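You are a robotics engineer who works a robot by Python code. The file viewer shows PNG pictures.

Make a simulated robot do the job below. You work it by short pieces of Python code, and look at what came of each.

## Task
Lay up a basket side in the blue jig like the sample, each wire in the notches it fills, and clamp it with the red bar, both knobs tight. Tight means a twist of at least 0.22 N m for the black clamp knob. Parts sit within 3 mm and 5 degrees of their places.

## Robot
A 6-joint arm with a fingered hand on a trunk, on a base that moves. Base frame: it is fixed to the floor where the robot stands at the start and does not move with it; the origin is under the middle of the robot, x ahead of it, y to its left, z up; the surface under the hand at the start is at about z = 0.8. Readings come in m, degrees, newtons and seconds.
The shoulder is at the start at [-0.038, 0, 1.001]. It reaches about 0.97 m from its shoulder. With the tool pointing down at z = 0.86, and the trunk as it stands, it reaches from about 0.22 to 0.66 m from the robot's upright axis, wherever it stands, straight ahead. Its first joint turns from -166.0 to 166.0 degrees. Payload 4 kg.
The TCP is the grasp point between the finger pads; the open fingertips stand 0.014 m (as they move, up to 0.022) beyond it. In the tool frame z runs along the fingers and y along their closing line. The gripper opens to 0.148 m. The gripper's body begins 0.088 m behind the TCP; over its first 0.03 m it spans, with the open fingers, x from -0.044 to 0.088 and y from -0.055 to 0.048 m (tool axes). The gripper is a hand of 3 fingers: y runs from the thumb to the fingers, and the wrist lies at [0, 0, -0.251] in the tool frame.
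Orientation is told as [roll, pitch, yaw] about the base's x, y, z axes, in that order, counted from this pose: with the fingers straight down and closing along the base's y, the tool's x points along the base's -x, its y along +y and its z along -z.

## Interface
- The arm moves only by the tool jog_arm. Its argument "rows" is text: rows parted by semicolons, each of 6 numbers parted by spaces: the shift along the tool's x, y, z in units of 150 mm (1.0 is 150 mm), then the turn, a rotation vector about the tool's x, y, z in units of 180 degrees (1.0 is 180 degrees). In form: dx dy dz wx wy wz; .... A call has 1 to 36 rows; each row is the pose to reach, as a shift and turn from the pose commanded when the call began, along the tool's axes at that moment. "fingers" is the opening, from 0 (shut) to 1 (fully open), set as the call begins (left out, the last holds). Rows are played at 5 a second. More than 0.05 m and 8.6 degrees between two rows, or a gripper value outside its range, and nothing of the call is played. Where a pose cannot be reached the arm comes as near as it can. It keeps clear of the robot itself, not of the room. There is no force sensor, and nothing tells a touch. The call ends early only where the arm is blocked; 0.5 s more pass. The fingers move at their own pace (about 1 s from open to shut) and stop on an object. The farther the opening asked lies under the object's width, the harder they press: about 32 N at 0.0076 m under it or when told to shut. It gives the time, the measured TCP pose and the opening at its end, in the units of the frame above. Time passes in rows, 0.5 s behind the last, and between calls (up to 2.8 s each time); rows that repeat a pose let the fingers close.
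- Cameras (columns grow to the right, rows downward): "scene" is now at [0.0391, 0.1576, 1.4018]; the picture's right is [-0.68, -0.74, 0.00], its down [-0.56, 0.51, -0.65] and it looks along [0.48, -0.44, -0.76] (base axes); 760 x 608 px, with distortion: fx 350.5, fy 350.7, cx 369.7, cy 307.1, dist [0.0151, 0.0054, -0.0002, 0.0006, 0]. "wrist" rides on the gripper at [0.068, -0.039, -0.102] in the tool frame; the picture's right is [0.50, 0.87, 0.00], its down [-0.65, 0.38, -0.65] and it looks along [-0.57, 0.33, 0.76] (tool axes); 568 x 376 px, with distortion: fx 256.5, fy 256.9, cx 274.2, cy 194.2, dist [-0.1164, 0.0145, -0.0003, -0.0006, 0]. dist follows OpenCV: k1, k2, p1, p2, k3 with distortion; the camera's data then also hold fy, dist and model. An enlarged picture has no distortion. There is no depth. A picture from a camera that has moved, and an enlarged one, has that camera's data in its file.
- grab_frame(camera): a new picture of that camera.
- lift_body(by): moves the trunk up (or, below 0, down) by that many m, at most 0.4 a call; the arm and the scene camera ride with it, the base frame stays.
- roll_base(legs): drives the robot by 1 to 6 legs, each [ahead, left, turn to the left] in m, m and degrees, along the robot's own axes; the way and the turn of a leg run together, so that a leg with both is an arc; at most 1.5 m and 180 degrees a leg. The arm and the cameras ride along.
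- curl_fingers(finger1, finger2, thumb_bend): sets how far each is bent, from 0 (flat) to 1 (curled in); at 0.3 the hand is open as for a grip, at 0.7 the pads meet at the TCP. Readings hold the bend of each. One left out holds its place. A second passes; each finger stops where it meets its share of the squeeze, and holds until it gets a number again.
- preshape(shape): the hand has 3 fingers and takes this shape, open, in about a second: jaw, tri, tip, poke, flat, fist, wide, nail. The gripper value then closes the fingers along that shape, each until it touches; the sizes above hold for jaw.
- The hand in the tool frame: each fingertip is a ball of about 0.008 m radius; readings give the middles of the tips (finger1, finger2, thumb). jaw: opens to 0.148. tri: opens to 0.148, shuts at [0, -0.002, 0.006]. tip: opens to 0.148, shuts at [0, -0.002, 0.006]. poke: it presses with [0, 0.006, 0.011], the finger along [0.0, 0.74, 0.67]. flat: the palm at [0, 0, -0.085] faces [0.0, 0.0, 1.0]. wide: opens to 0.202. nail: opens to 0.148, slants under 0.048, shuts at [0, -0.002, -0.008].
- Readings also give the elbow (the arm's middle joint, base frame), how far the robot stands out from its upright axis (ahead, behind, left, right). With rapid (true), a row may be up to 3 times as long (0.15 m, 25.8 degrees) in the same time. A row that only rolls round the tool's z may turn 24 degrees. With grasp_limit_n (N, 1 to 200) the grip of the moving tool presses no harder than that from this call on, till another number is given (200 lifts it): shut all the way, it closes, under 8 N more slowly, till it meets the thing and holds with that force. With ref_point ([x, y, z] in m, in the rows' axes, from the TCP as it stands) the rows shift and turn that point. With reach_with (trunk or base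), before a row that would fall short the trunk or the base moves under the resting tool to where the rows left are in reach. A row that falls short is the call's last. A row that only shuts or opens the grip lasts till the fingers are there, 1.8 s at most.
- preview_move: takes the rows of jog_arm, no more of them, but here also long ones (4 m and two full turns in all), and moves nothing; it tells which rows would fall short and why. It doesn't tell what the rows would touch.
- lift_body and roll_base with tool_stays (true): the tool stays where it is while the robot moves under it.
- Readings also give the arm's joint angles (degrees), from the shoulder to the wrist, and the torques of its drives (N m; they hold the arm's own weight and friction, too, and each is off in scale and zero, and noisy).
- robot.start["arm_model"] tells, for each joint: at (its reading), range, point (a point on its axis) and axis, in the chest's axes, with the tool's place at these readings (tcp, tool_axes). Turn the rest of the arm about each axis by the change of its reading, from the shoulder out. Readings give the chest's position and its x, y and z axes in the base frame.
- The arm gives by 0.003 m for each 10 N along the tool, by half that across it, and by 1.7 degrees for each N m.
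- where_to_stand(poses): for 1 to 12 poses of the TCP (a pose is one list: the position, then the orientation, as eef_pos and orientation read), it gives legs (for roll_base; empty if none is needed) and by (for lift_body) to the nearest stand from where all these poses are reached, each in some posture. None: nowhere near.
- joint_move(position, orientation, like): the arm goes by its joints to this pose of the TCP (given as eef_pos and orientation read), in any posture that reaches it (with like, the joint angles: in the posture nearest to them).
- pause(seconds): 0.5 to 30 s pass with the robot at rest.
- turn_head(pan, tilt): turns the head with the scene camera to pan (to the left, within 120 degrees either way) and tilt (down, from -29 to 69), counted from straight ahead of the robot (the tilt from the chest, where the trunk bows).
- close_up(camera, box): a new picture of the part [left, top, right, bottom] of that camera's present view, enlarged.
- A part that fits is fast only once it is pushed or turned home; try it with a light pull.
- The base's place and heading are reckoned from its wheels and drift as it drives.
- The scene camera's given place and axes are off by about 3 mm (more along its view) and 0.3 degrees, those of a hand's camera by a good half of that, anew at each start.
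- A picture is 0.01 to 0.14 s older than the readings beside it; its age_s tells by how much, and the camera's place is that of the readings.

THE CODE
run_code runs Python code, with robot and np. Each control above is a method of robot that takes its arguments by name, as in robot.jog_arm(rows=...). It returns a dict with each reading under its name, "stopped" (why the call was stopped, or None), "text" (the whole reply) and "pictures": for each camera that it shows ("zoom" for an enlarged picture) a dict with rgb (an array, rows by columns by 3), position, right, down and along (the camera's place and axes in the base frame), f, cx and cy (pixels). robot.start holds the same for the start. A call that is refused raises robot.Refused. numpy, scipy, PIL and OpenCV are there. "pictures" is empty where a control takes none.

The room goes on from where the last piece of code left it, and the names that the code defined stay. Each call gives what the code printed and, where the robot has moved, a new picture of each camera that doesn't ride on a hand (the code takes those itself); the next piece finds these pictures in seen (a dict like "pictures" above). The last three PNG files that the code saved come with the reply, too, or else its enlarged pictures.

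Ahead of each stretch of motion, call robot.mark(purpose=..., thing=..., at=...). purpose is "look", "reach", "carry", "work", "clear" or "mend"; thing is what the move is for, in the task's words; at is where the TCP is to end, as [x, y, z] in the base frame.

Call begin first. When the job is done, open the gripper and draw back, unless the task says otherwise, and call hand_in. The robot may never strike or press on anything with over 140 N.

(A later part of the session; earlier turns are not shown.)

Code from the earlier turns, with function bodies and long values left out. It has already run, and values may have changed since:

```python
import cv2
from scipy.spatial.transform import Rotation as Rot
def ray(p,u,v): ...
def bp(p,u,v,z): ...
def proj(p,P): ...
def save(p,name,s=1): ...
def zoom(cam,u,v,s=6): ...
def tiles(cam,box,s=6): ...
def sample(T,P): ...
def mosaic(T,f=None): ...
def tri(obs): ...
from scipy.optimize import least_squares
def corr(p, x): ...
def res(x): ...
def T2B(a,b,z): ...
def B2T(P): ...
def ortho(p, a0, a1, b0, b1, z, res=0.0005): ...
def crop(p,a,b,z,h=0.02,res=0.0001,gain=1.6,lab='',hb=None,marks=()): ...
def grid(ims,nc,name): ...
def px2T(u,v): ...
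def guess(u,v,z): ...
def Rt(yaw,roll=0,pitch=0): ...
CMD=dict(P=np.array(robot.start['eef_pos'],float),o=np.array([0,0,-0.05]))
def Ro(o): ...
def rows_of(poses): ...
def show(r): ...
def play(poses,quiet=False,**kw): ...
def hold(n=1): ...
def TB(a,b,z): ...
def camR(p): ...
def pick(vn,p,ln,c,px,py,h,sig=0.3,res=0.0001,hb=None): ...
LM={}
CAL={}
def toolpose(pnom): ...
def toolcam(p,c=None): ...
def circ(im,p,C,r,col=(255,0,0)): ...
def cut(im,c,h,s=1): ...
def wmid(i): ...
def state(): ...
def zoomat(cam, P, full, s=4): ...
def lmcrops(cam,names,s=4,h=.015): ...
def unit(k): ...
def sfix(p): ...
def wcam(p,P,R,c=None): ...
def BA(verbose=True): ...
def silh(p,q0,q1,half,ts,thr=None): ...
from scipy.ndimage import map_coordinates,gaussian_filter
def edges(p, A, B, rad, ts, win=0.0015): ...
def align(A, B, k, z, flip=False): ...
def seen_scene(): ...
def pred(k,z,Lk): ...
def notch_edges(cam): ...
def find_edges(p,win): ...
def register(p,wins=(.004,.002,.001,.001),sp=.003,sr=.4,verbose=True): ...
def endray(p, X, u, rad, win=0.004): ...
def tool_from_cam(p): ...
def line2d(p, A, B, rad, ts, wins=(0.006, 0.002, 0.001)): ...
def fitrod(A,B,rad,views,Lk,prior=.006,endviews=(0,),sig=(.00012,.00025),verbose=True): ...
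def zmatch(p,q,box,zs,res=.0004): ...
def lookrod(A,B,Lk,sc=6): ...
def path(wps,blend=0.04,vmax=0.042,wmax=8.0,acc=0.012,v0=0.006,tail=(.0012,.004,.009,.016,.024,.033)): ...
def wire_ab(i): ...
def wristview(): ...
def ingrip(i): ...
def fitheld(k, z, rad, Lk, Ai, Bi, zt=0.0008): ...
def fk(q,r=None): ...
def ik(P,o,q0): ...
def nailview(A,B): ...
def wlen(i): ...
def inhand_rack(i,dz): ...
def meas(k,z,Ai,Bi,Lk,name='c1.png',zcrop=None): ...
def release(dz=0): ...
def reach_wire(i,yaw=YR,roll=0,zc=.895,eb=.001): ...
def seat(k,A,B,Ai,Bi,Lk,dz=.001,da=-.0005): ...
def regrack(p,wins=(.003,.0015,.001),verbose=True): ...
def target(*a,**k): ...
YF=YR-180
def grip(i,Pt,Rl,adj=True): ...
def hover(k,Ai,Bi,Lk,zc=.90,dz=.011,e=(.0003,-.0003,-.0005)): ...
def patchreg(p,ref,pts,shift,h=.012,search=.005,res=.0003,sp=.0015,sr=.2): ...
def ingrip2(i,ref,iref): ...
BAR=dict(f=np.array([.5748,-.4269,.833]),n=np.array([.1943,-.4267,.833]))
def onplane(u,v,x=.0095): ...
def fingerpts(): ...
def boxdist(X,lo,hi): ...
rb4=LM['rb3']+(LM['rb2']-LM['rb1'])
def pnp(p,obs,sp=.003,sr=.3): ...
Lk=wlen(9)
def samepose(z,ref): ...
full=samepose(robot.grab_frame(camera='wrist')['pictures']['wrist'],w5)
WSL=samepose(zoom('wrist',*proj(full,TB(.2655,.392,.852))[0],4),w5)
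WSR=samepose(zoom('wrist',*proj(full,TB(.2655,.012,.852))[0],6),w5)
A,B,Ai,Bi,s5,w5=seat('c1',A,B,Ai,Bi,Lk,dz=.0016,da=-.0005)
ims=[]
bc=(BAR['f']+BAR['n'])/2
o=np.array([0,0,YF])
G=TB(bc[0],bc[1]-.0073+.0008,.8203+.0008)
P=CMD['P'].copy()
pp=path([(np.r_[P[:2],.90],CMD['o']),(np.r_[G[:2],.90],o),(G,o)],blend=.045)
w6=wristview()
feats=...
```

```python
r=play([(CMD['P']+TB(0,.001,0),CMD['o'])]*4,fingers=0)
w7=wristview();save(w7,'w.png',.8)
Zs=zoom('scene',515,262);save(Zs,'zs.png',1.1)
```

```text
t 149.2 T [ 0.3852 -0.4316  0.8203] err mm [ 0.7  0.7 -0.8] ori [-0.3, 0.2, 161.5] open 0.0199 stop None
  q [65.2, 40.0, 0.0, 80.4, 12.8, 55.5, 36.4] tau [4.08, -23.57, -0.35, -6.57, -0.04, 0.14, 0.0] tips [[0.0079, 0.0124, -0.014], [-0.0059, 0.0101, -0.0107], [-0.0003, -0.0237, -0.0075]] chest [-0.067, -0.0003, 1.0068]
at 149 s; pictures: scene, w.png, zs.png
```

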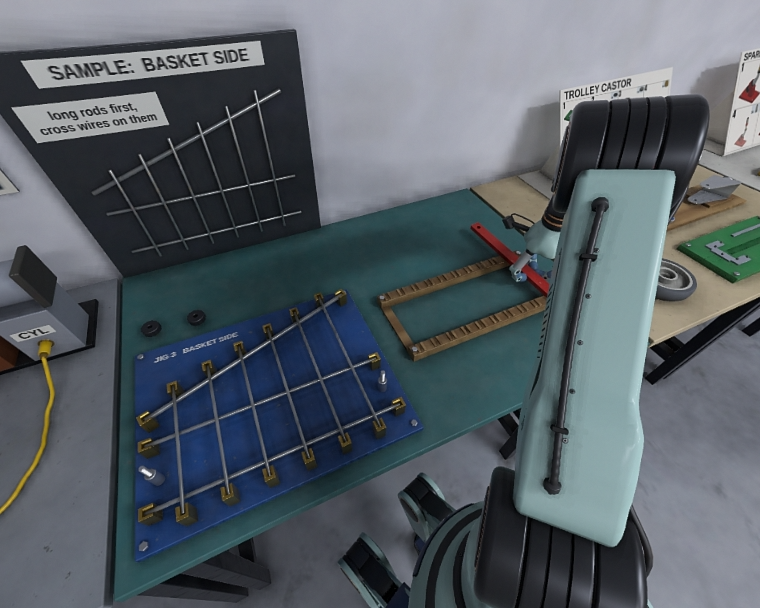

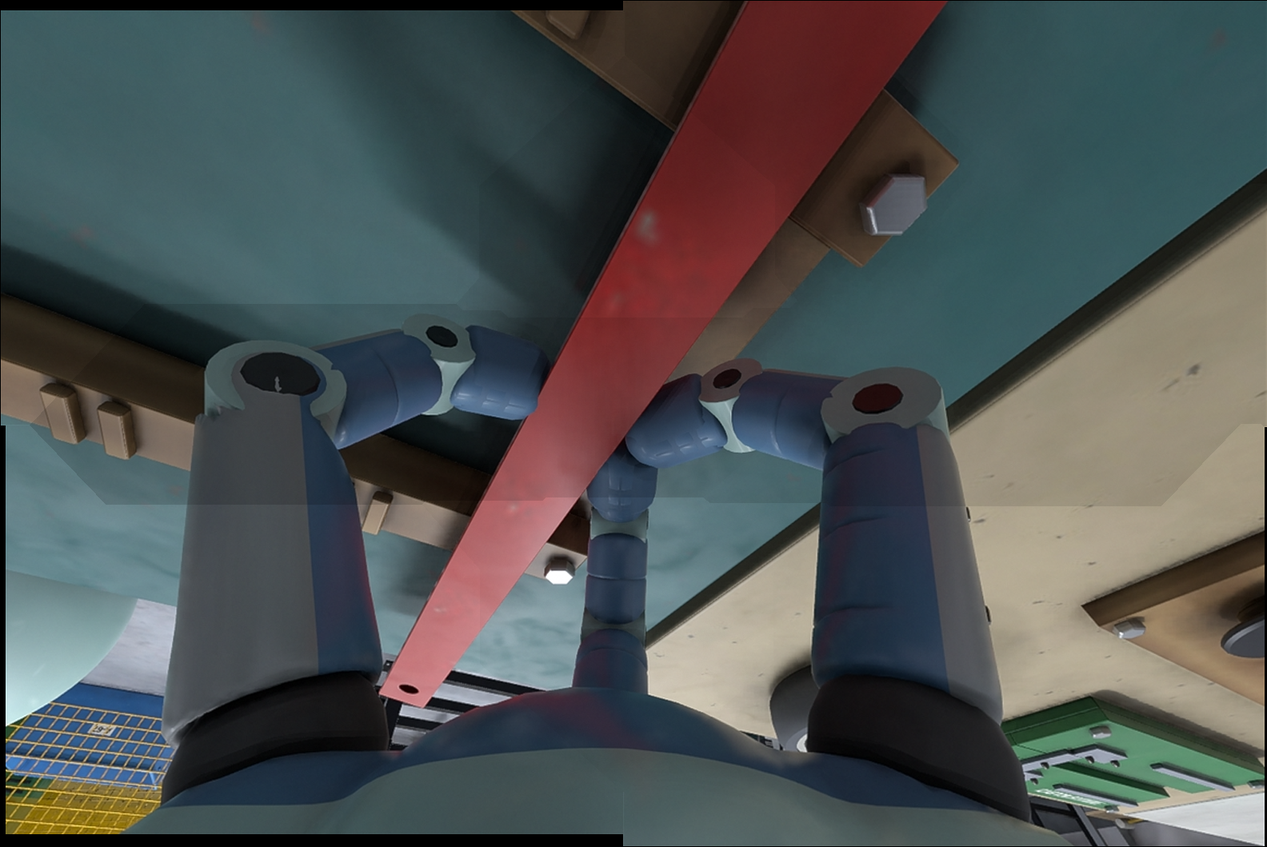

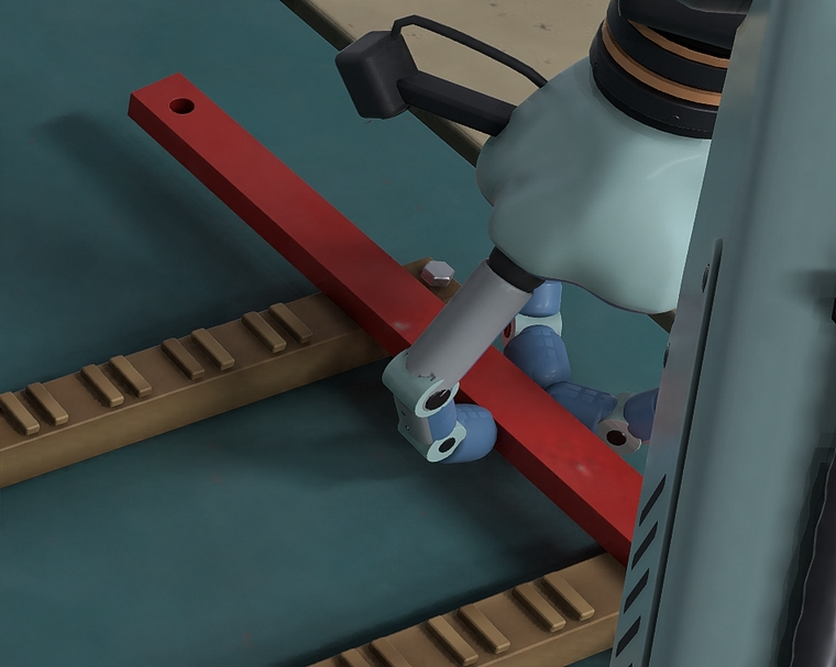

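```python
robot.mark(purpose='mend',thing='red bar',at=list(CMD['P']))
r=play(hold(1),fingers=.047/.148)
w7=wristview();save(w7,'w.png',.7)
Zs=sfix(zoom('scene',510,255))
grid([crop(w7,*X,h=.015,lab=n,gain=1.5) for n,X in feats if n!='cleatF']+[crop(Zs,*BAR['f'],h=.015,gain=1.3)],6,'c1.png')
```

```text
t 150.5 T [ 0.3851 -0.4317  0.8206] err mm [ 0.5  0.6 -0.5] ori [-0.3, 0.2, 161.5] open 0.0484 stop None
  q [65.2, 40.0, 0.0, 80.3, 12.8, 55.6, 36.5] tau [3.54, -22.64, -0.23, -5.89, 0.05, 0.1, 0.02] tips [[0.0262, 0.0156, -0.01], [-0.0275, 0.0167, -0.0088], [-0.0002, -0.0326, -0.0083]] chest [-0.067, -0.0003, 1.0068]
at 151 s; pictures: scene, w.png, c1.png
```

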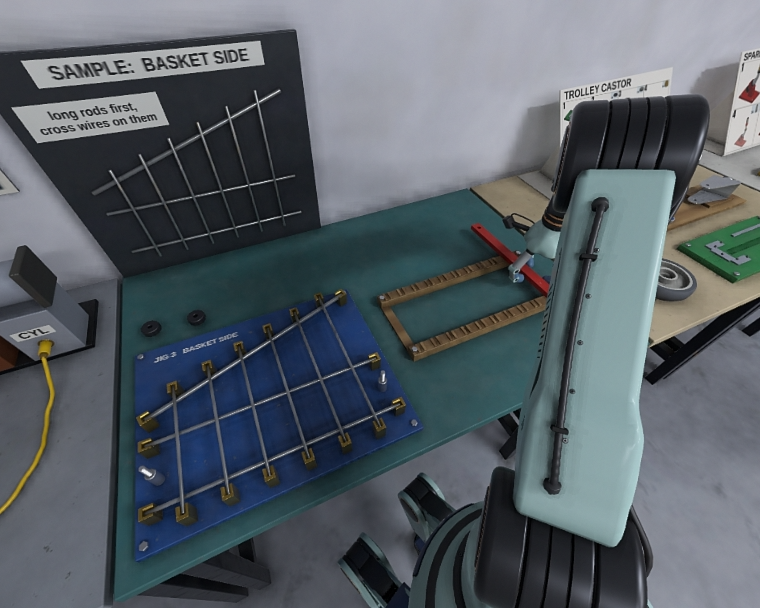

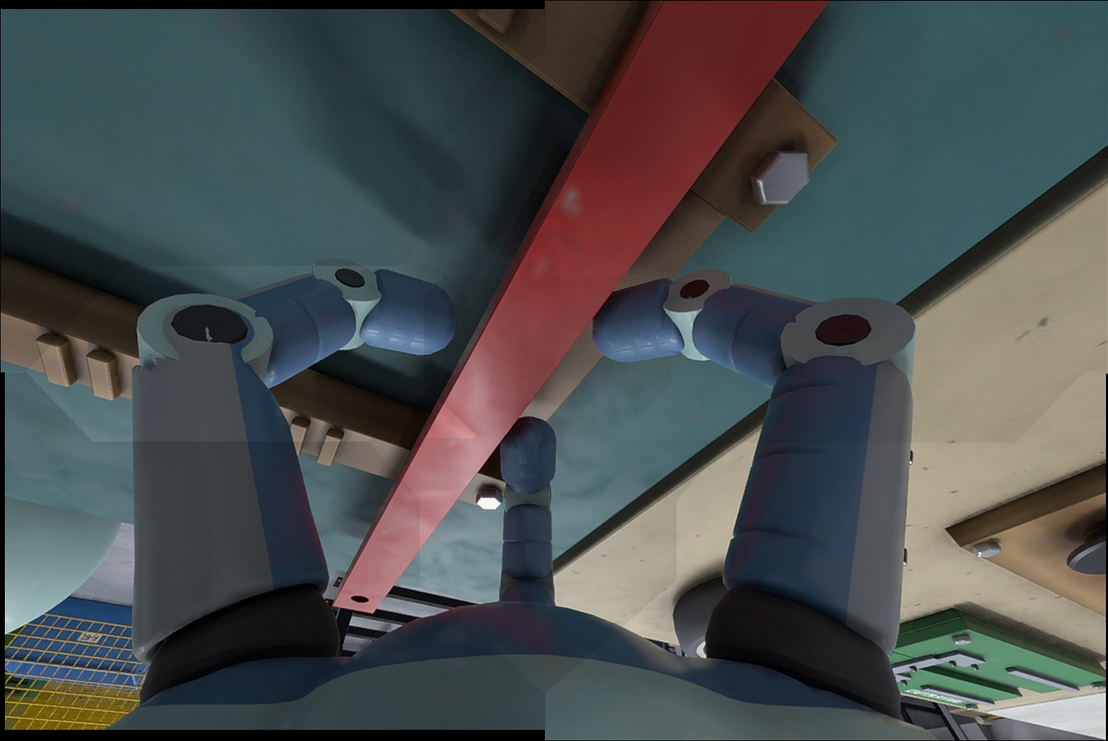

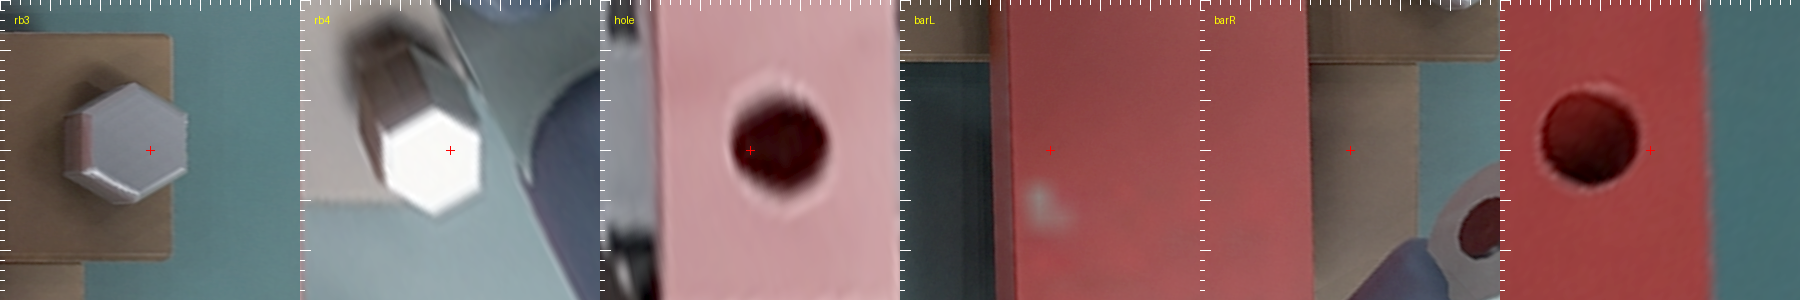

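```python
BAR['f']=BAR['f']+[.0011,.0061,0];BAR['n']=BAR['n']+[.001,-.0047,0]
o=CMD['o']+[0,0,1.5]
r=play([(CMD['P']+TB(.0008,.0003,-.0005),o)]*5,fingers=.030/.148,grasp_limit_n=12)
w7=wristview();save(w7,'w.png',.7)
Zs=zoom('scene',515,262);save(Zs,'zs.png',1.1)
```

```text
t 152.0 T [ 0.3852 -0.4319  0.8208] err mm [-0.2  0.1  0.2] ori [-0.2, 0.2, 162.9] open 0.0289 stop None
  q [65.2, 39.9, 0.0, 80.3, 12.7, 55.6, 35.1] tau [3.52, -22.6, -0.18, -5.97, 0.08, 0.23, 0.07] tips [[0.0152, 0.012, -0.0098], [-0.0155, 0.012, -0.0099], [0.0002, -0.0229, -0.008]] chest [-0.0671, -0.0003, 1.0068]
at 152 s; pictures: scene, w.png, zs.png
```

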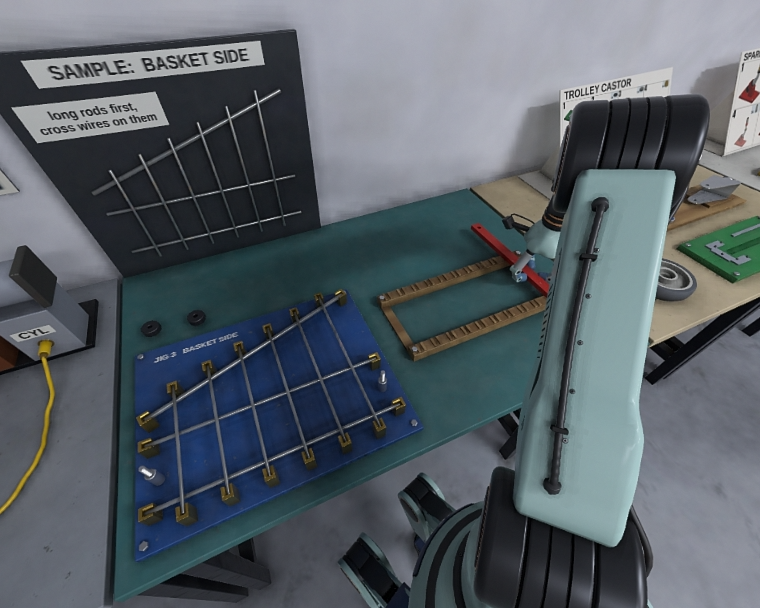

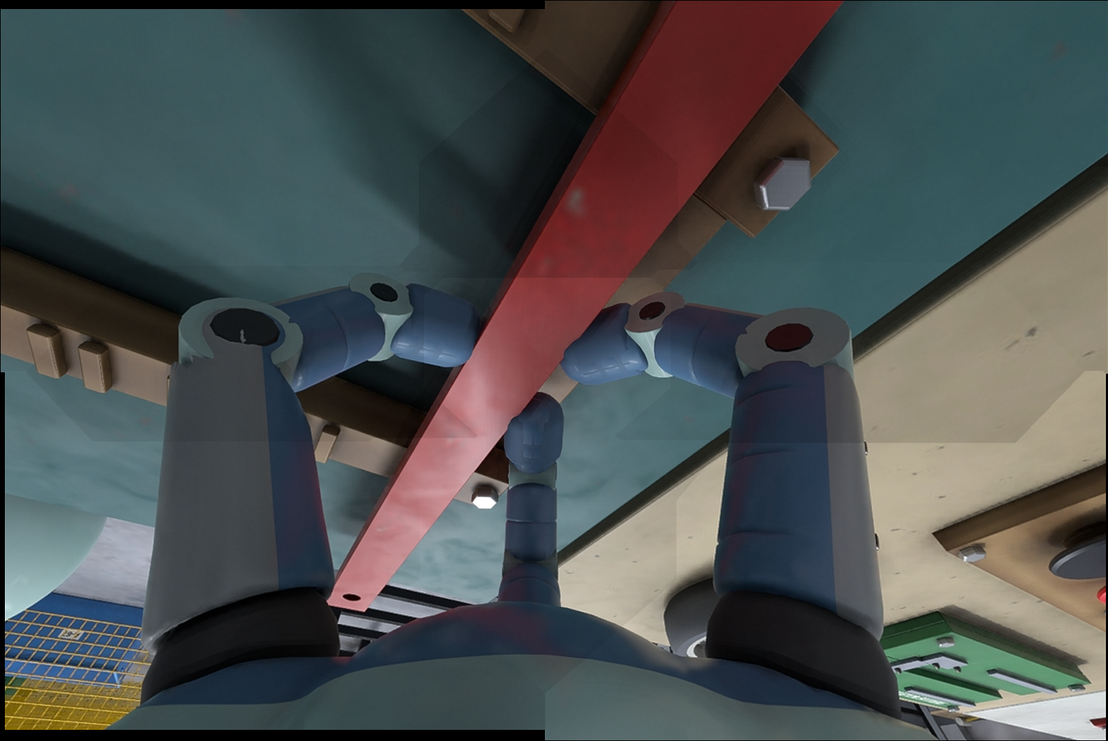

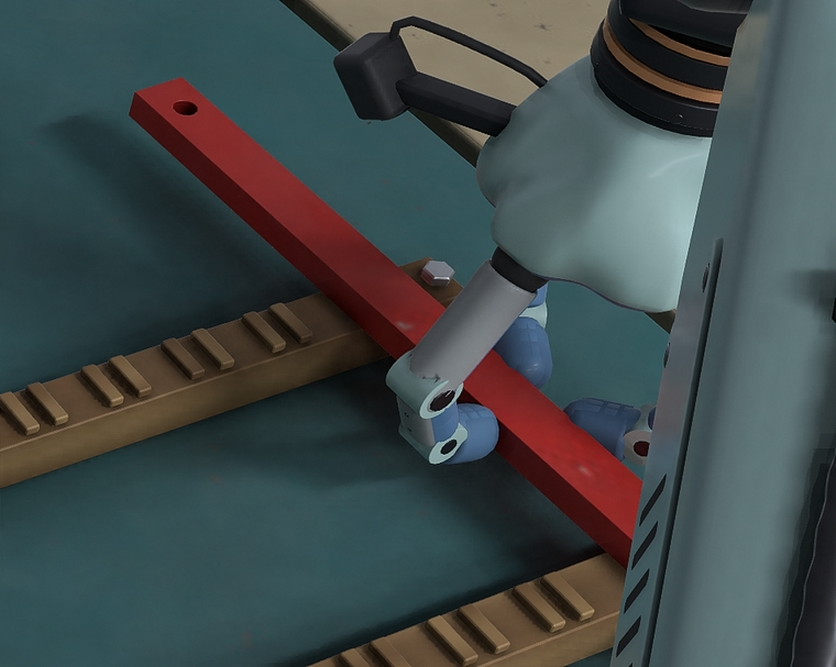

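```python
robot.mark(purpose='carry',thing='red bar',at=list(TB(.2656+.0055,.2024,.844)))
def baredges(p,Rl,Pt):
    # top edges of the bar in tool axes, from the wrist picture alone (known width)
    pass
za=wristview()
P=CMD['P'].copy();o=CMD['o'].copy()
r=play([(P+[0,0,z],o) for z in (.002,.006,.010,.012,.0125)])
w8_=wristview();save(w8_,'w.png',.7)
Zs=zoom('scene',515,262);save(Zs,'zs.png',1.1)
def toolortho(p,z,x0=-.22,x1=.09,y0=-.035,y1=.025,res=.0002):
    q=toolcam(p);xx,yy=np.meshgrid(np.arange(x0,x1,res),np.arange(y0,y1,res));uv=proj(q,np.stack([xx,yy,np.full(xx.shape,z)],-1).reshape(-1,3)).astype(np.float32)
    return cv2.remap(p['rgb'],uv[:,0].reshape(xx.shape),uv[:,1].reshape(xx.shape),cv2.INTER_CUBIC)
grid([toolortho(za,-.013),toolortho(w8_,-.013)],1,'c1.png')
```

```text
t 153.5 T [ 0.3868 -0.4318  0.8303] err mm [ 1.4  0.2 -2.8] ori [-0.3, 0.2, 162.9] open 0.0292 stop None
  q [65.3, 39.1, 0.0, 80.0, 12.6, 56.8, 35.3] tau [3.42, -22.69, -0.37, -6.03, 0.13, 0.21, 0.0] tips [[0.0168, 0.0116, -0.0082], [-0.0169, 0.0123, -0.0089], [0.0002, -0.0229, -0.008]] chest [-0.067, -0.0003, 1.0068]
at 154 s; pictures: scene, w.png, zs.png, c1.png
```

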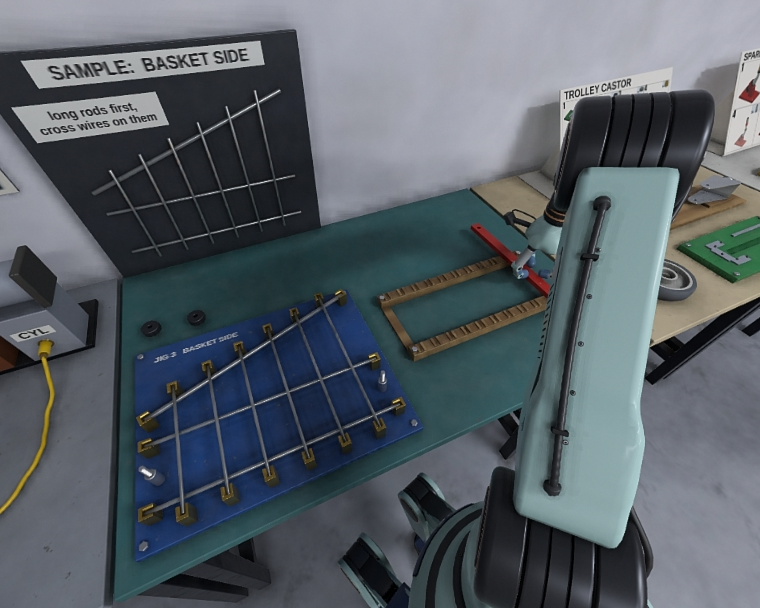

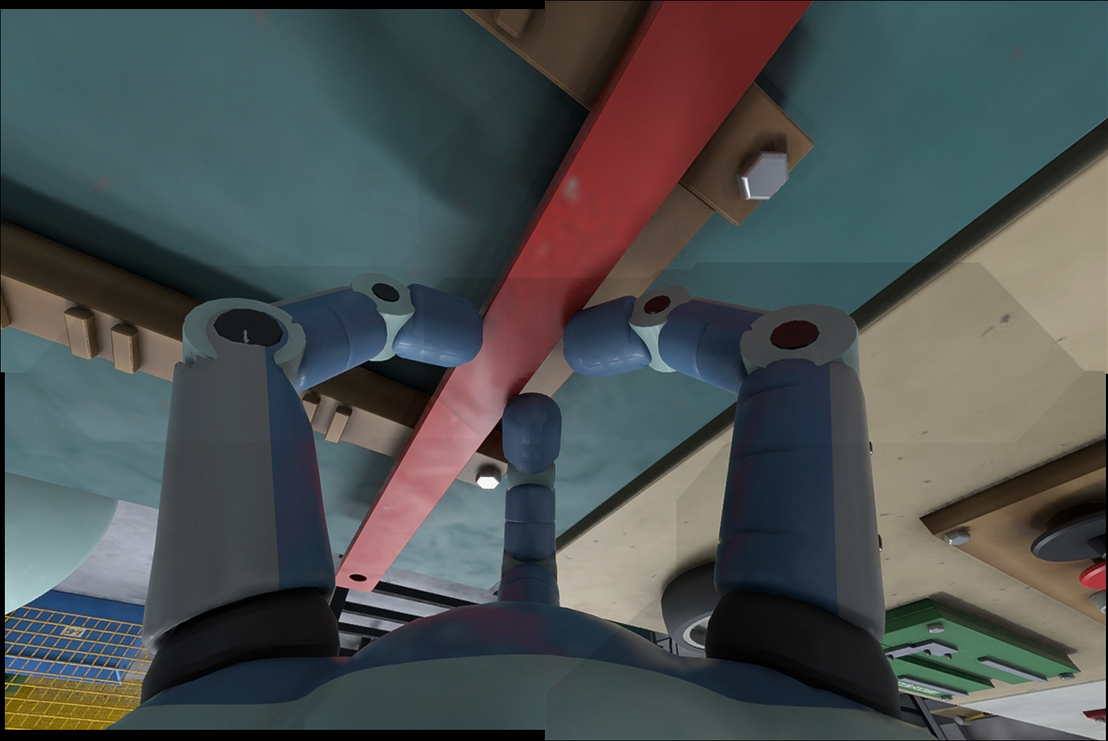

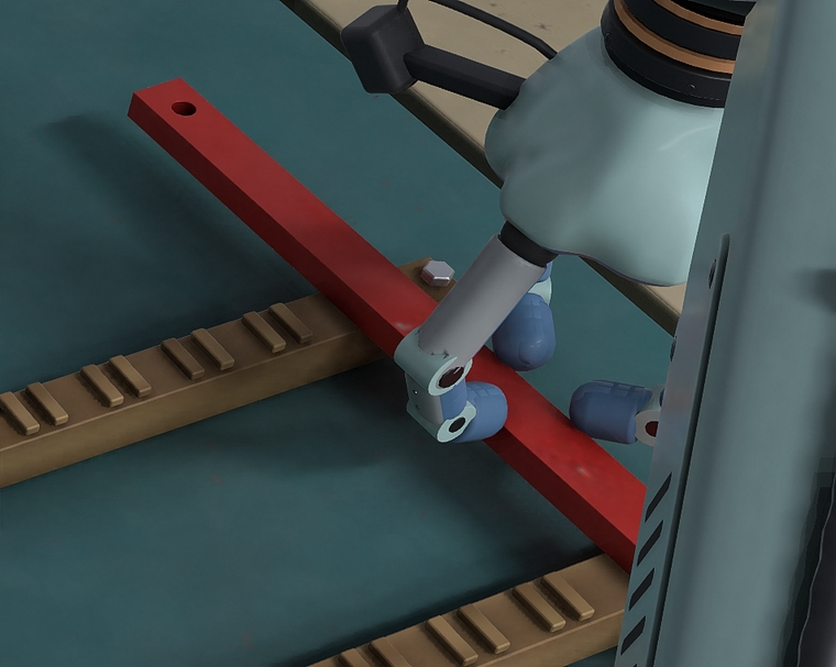

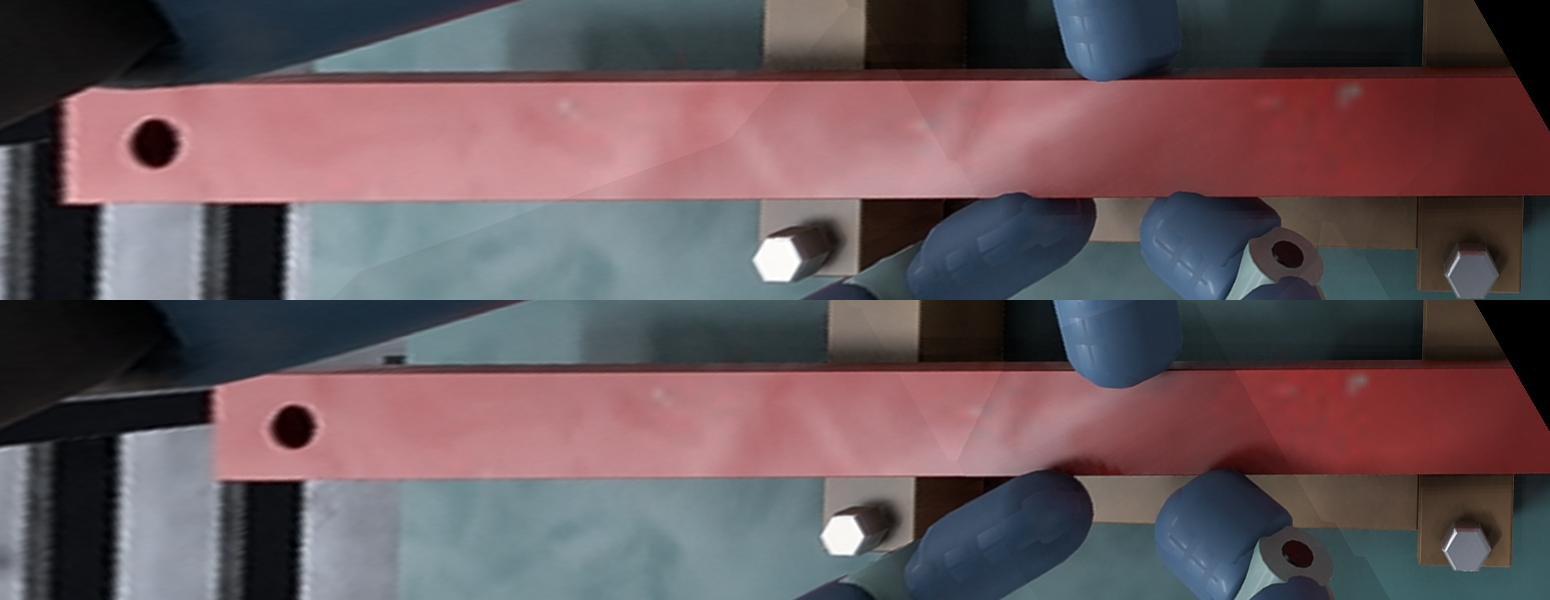

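```python
robot.mark(purpose='mend',thing='red bar',at=list(np.r_[CMD['P'][:2],.8195]))
P=CMD['P'].copy();o=CMD['o'].copy()
r=play([(np.r_[P[:2],z],o) for z in (P[2],P[2]-.002,.826,.8215,.8195)],fingers=.045/.148)
r=play(hold(1),fingers=0,grasp_limit_n=16)
za=wristview();save(za,'w.png',.7)
Zs=zoom('scene',515,262);save(Zs,'zs.png',1.1)
```

```text
t 155.4 T [ 0.3859 -0.4316  0.8192] err mm [ 0.5  0.4 -0.3] ori [-0.3, 0.2, 162.8] open 0.0471 stop None
  q [65.1, 40.0, 0.0, 80.6, 12.8, 55.3, 35.1] tau [3.54, -22.53, -0.2, -5.83, 0.07, 0.0, 0.0] tips [[0.0263, 0.0154, -0.009], [-0.0258, 0.015, -0.0092], [0.0009, -0.0301, -0.0076]] chest [-0.067, -0.0003, 1.0068]
t 156.5 T [ 0.3857 -0.4318  0.8194] err mm [ 0.3  0.2 -0.1] ori [-0.3, 0.2, 162.9] open 0.033 stop None
  q [65.1, 40.0, 0.0, 80.6, 12.8, 55.3, 35.1] tau [3.14, -22.39, -0.27, -5.76, 0.24, 0.09, 0.02] tips [[0.0211, 0.0114, -0.0082], [-0.0184, 0.0104, -0.0083], [0.0006, -0.0271, -0.0083]] chest [-0.0671, -0.0004, 1.0068]
at 157 s; pictures: scene, w.png, zs.png
```

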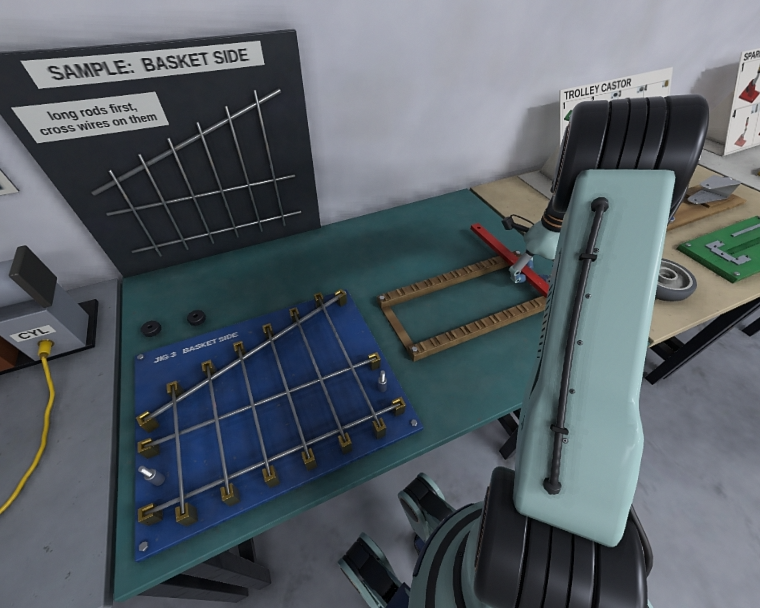

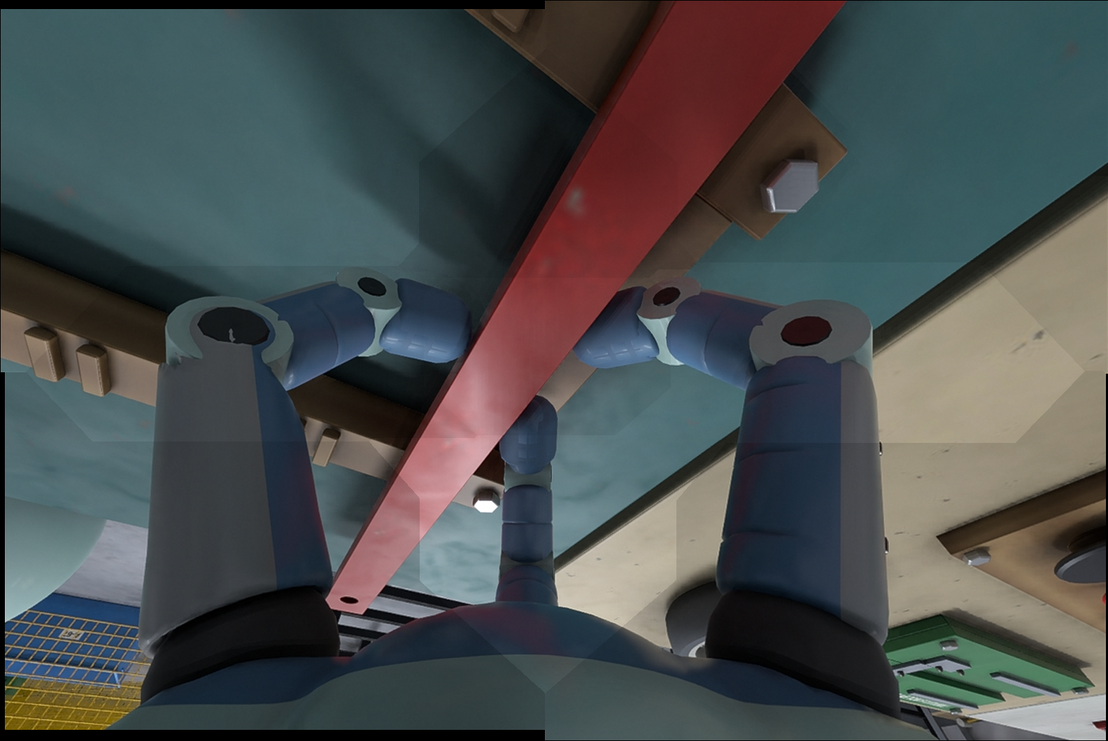

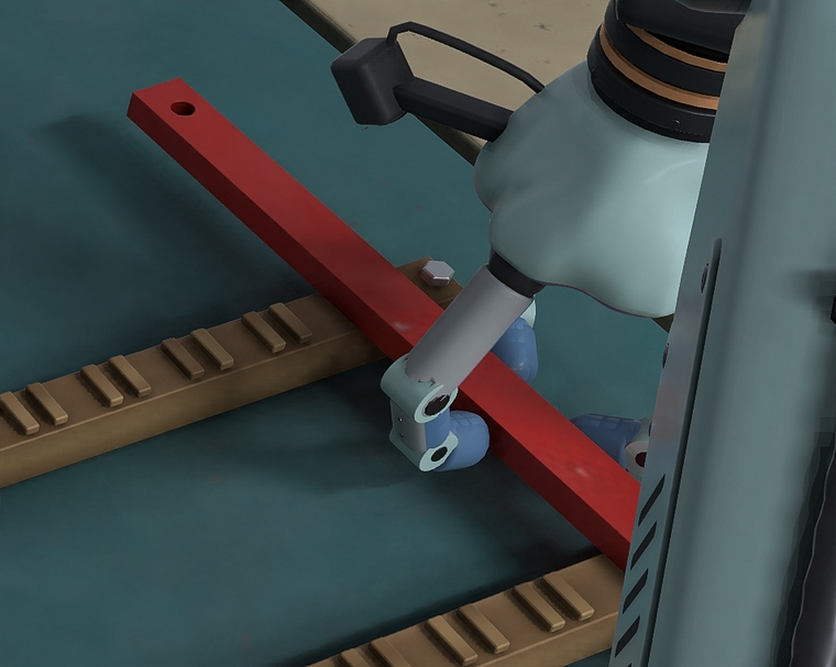

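```python
r=play(hold(3))
za=wristview();save(za,'w.png',.7)
Zs=zoom('scene',515,262);save(Zs,'zs.png',1.1)
```

```text
t 157.6 T [ 0.3857 -0.4313  0.8195] err mm [0.3 0.7 0. ] ori [-0.3, 0.2, 162.8] open 0.0231 stop None
  q [65.1, 40.0, 0.0, 80.6, 12.8, 55.3, 35.1] tau [3.84, -22.49, -0.39, -6.78, -0.03, -0.09, 0.04] tips [[0.0119, 0.01, -0.0121], [-0.0078, 0.0097, -0.0118], [-0.0002, -0.026, -0.0076]] chest [-0.067, -0.0002, 1.0068]
at 158 s; pictures: scene, w.png, zs.png
```

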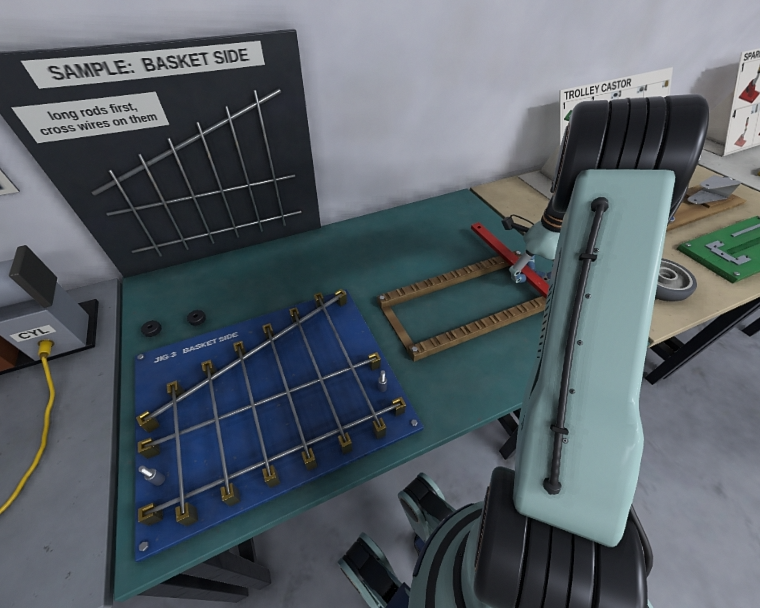

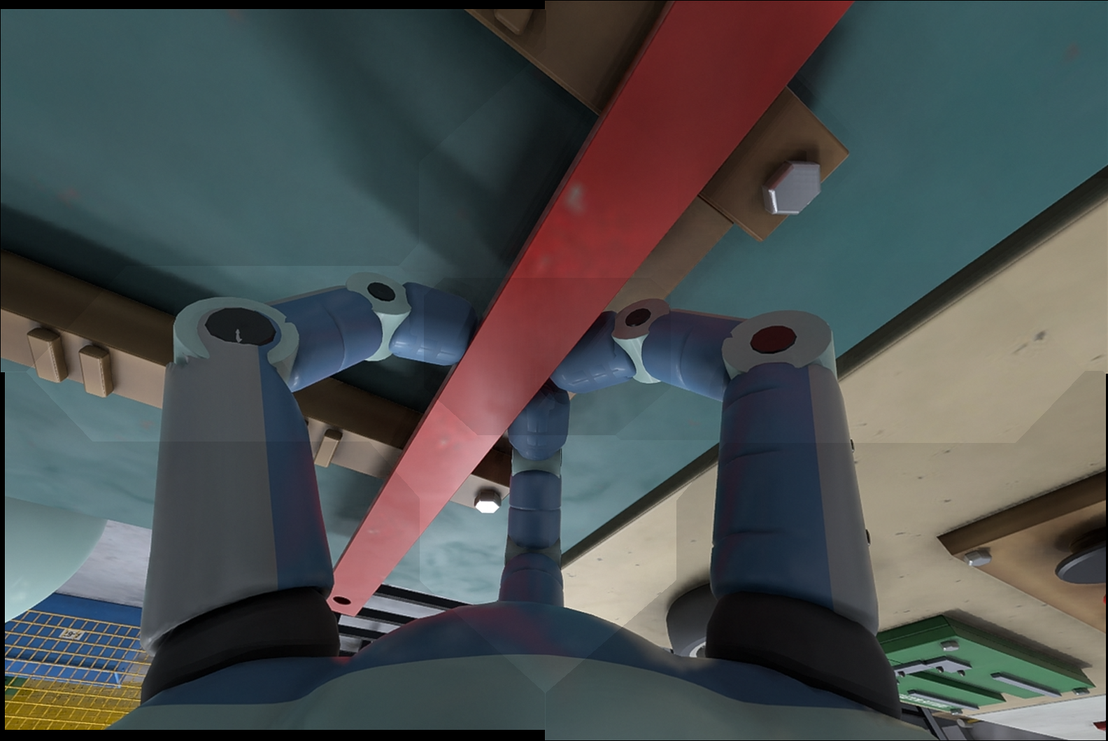

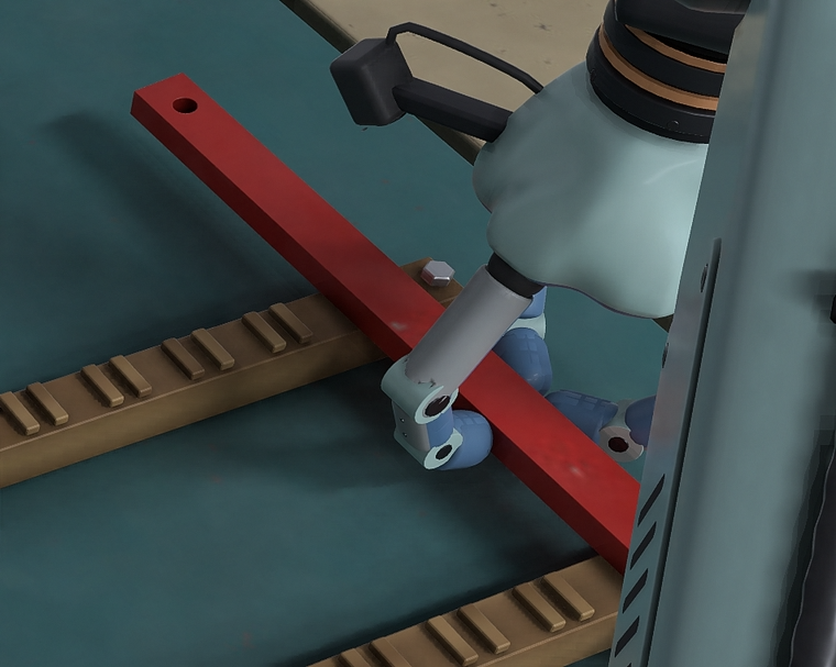

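```python
robot.mark(purpose='carry',thing='red bar',at=list(TB(.2656+.007,.2024,.843)))
P=CMD['P'].copy();o=CMD['o'].copy()
r=play([(P+[0,0,z],o) for z in (.002,.006,.010,.012,.0125)])
w8_=wristview();save(w8_,'w.png',.7)
Zs=zoom('scene',515,262);save(Zs,'zs.png',1.1)
grid([toolortho(za,-.0145),toolortho(w8_,-.0145)],1,'c1.png')
```

```text
t 158.8 T [ 0.3865 -0.432   0.8314] err mm [ 1.2  0.  -0.6] ori [-0.2, 0.2, 162.9] open 0.0225 stop None
  q [65.3, 39.1, 0.0, 80.0, 12.5, 56.8, 35.4] tau [3.77, -24.24, -0.3, -6.95, 0.05, 0.1, 0.03] tips [[0.0126, 0.0102, -0.0109], [-0.0088, 0.0082, -0.0096], [-0.0002, -0.026, -0.0076]] chest [-0.067, -0.0004, 1.0068]
at 159 s; pictures: scene, w.png, zs.png, c1.png
```

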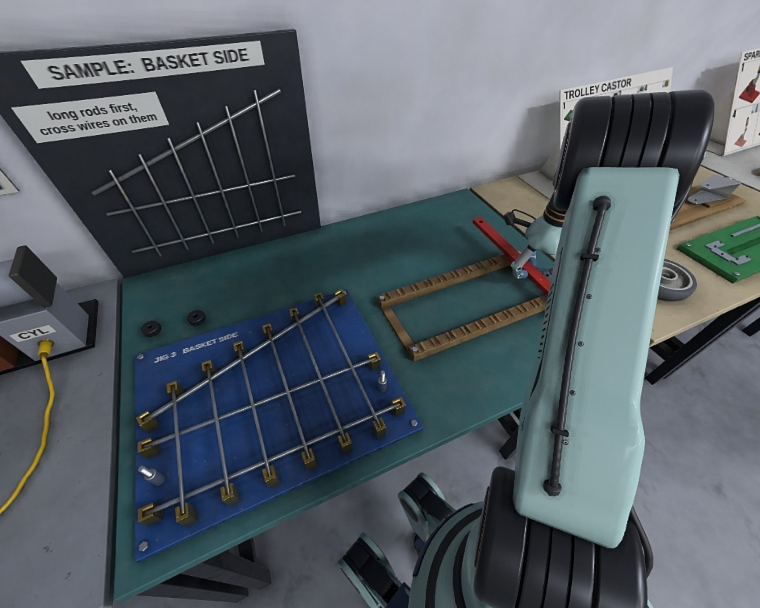

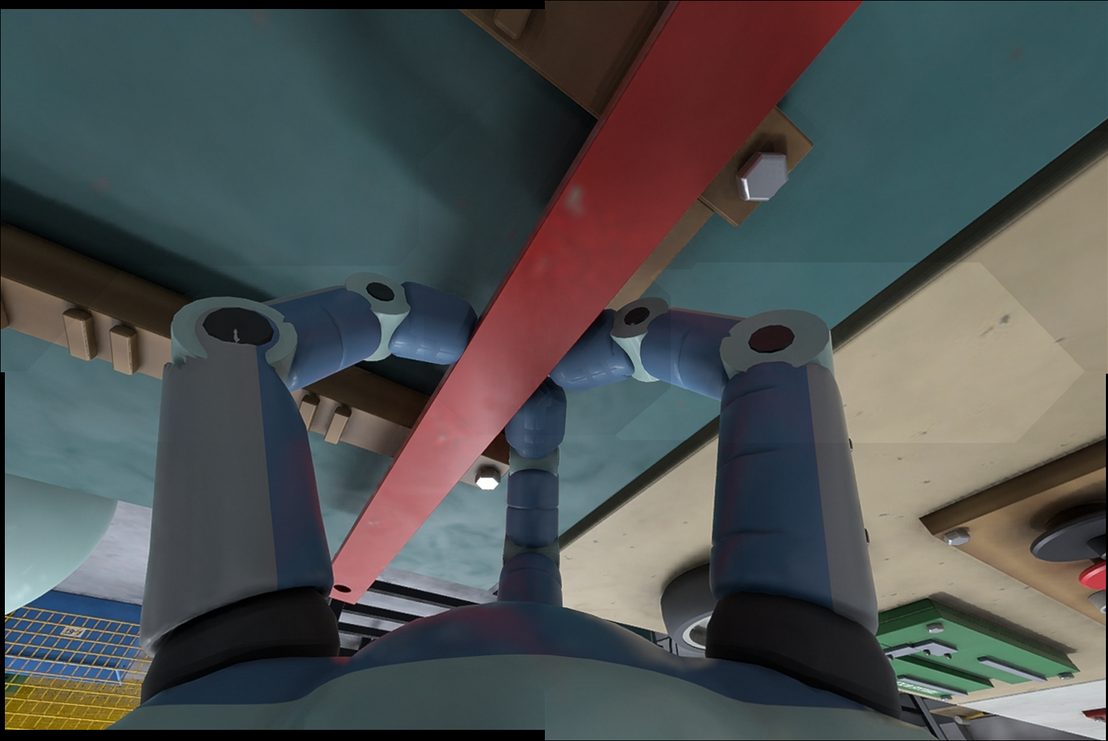

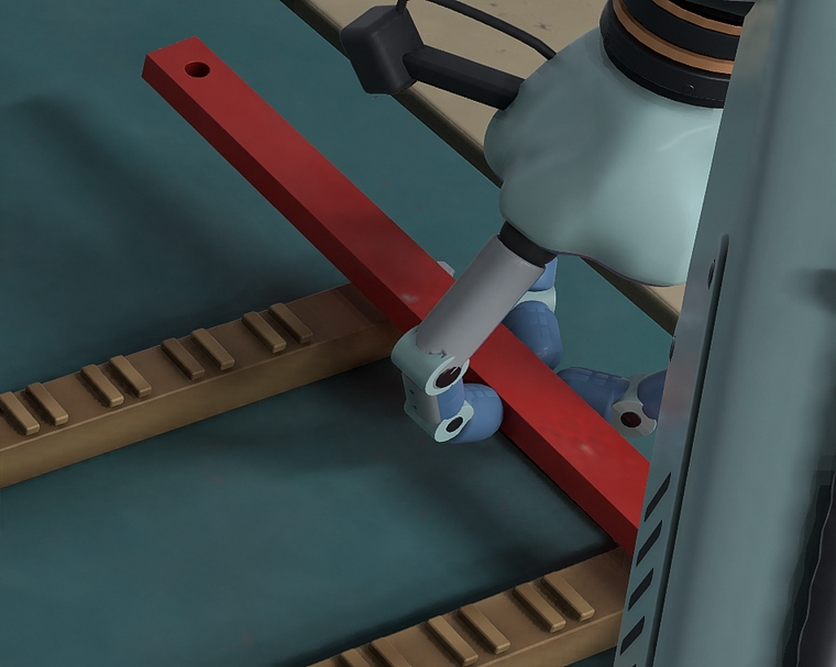

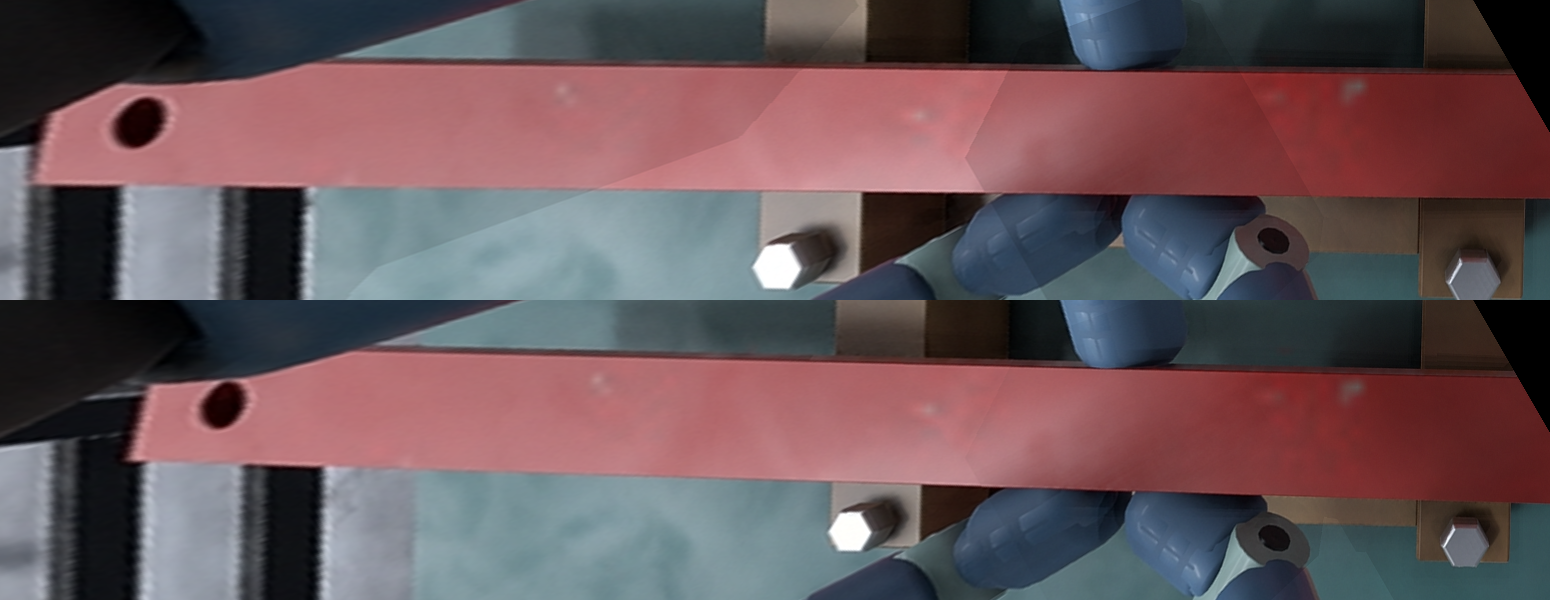

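```python
BL,BW,BT,HS=.4165,.024,.012,.3806
def bar_edges(C,R,cam):
    # bar frame: origin top-face centre, x along, z up
    out=[];c=R.T@(cam-C);X,Y,Z=np.eye(3)
    vis=lambda n,P:(c-P)@n>0
    for s in(1,-1):
        for zz,nz in((0,Z),(-BT,-Z)):
            for t in np.linspace(-.49,.49,50):
                P=np.array([t*BL,s*BW/2,zz]);v1,v2=vis(nz,P),vis(s*Y,P)
                if v1!=v2: out.append((P,X,nz+s*Y,'sil'))
                elif v1 and v2 and abs((c-P)@Y)/abs((c-P)@Z)>.25: out.append((P,X,s*Y-nz,'in'))
            for t in np.linspace(-.35,.35,6):
                P=np.array([s*BL/2,t*BW,zz])
                if vis(nz,P)!=vis(s*X,P): out.append((P,Y,nz+s*X,'sil'))
        for a_ in np.linspace(0,2*np.pi,20,endpoint=False):
            e=np.array([np.cos(a_),np.sin(a_),0]);out.append((X*s*HS/2+e*.005-Z*.0003,np.cross(Z,e),e,'hole'))
    return out
def bar_find(p,C,R,win):
    im=p.setdefault('_g',gaussian_filter(p['rgb'].astype(np.float32),(0.8,0.8,0)));H,W=im.shape[:2];res=[]
    for P,e,no,kind in bar_edges(C,R,p['position']):
        X=C+R@P
        if (X-p['position'])@p['along']<.04: continue
        n=np.cross(R@e,X-p['position']);n/=np.linalg.norm(n);n*=np.sign(n@(R@no));w_=win
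        if kind=='hole': n=R@no;w_=min(win*1.5,.0035)
        s=np.linspace(-w_,w_,41);uv=proj(p,X+np.outer(s,n))
        if uv.min()<2 or uv[:,0].max()>W-3 or uv[:,1].max()>H-3: continue
        pr=np.stack([map_coordinates(im[...,c],[uv[:,1],uv[:,0]],order=1) for c in range(3)],1)
        if pr.sum(1).min()<5: continue
        red=(pr[:,0]-pr[:,1])/(pr[:,0]+pr[:,1]+10)
        if kind=='sil':
            y=pr[:,0]-1.35*pr[:,1];g=-np.gradient(y)
        elif kind=='in': g=-np.gradient(pr[:,0])
        else: g=np.gradient(pr[:,0])
        j=np.argmax(g[4:-4])+4
        if kind=='sil' and not(red[:j-2].max()>.17 and red[j+3:].min()<.12): continue
        if kind=='in' and not(red.min()>.15 and np.ptp(pr[:,0])>12): continue
        if kind=='hole' and not(red[j+3:].min()>.1 and pr[j+3:,0].max()-pr[:j-2,0].min()>25): continue
        k=slice(j-3,j+4);ww=np.maximum(g[k],0)**2;sj=(s[k]*ww).sum()/ww.sum()
        res.append((P,e,proj(p,X+sj*n)[0],kind,(X-p['position'])@p['along']/p['f']))
    return res
def fitbar(C,R,views,wins=(.005,.003,.0015,.001,.001),draw=None):
    C0=C.copy();R0=R.copy();x=np.zeros(6)
    for win in wins:
        Es=[bar_find(p,C,R,win) for p in views]
        def f(x):
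            Cx=C0+x[:3];Rx=R0@Rot.from_rotvec(x[3:]).as_matrix();r=[]
            for p,E in zip(views,Es):
                if not E: continue
                X=Cx+np.array([e[0] for e in E])@Rx.T;T=np.array([e[1] for e in E])@Rx.T
                a_=proj(p,X);t=proj(p,X+T*.001)-a_;t/=np.linalg.norm(t,axis=1)[:,None];d=np.array([e[2] for e in E])-a_
                r.append((d[:,0]*t[:,1]-d[:,1]*t[:,0])*np.array([e[4] for e in E])/.00025)
            return np.r_[np.concatenate(r),x[:3]/.005,x[3:]/np.radians([6,2,2])]
        s=least_squares(f,x,x_scale=.001,loss='cauchy',f_scale=win/.0008);x=s.x;C=C0+x[:3];R=R0@Rot.from_rotvec(x[3:]).as_matrix()
    print('bar edges',[{k:sum(e[3]==k for e in E) for k in('sil','in','hole')} for E in Es],'inl',int((np.abs(s.fun[:-6])<2).sum()),'med',np.median(np.abs(s.fun[:-6])).round(2))
    print(' holes top',B2T(C+R[:,0]*HS/2),B2T(C-R[:,0]*HS/2),'roll',np.degrees(np.arcsin(R[2,1])).round(1))
    if draw:
        ims=[]
        for p in views:
            im=p['rgb'].copy()
            for P,e,no,kind in bar_edges(C,R,p['position']):
                if (C+R@P-p['position'])@p['along']>.04: cv2.circle(im,tuple(np.round(proj(p,C+R@P)[0]*8).astype(int)),8,(0,255,0),-1,cv2.LINE_AA,3)
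            ims.append(im)
        for i,im in enumerate(ims): save(im,f'{draw}{i}.png',min(1.3,1300/im.shape[1]))
    return C,R
wv=pnp(w8_,[]) if False else w8_
grid([crop(w8_,*X,h=.015,lab=n,gain=1.5) for n,X in feats[:2]],2,'c1.png')
Zs=sfix(mosaic([zoom('scene',500,245),zoom('scene',530,280)],2100))
Pt=CMD['P']+TB(.0004,-.001,-.0015);Rl=Ro(CMD['o']);wv=wcam(w8_,Pt,Rl)
R0=Rl@np.diag([1.,-1,-1])@Rot.from_euler('xyz',[-6,-1.8,-1],degrees=True).as_matrix();C0=Pt+Rl@np.array([0,-.008,-.0145])
Cb,Rb=fitbar(C0,R0,[Zs,wv],draw='bar')
print('in tool',Rl.T@(Cb-Pt),Rot.from_matrix(np.diag([1.,-1,-1])@Rl.T@Rb).as_euler('xyz',degrees=True))
```

```text
bar edges [{'sil': 56, 'in': 30, 'hole': 20}, {'sil': 52, 'in': 0, 'hole': 17}] inl 164 med 0.63
 holes top [ 0.5773 -0.4226  0.8503] [ 0.1969 -0.4245  0.8405] roll -4.4
in tool [ 0.0016 -0.0094 -0.0149] [-4.3929 -1.4849 -1.1085]
at 159 s; pictures: c1.png, bar0.png, bar1.png
```

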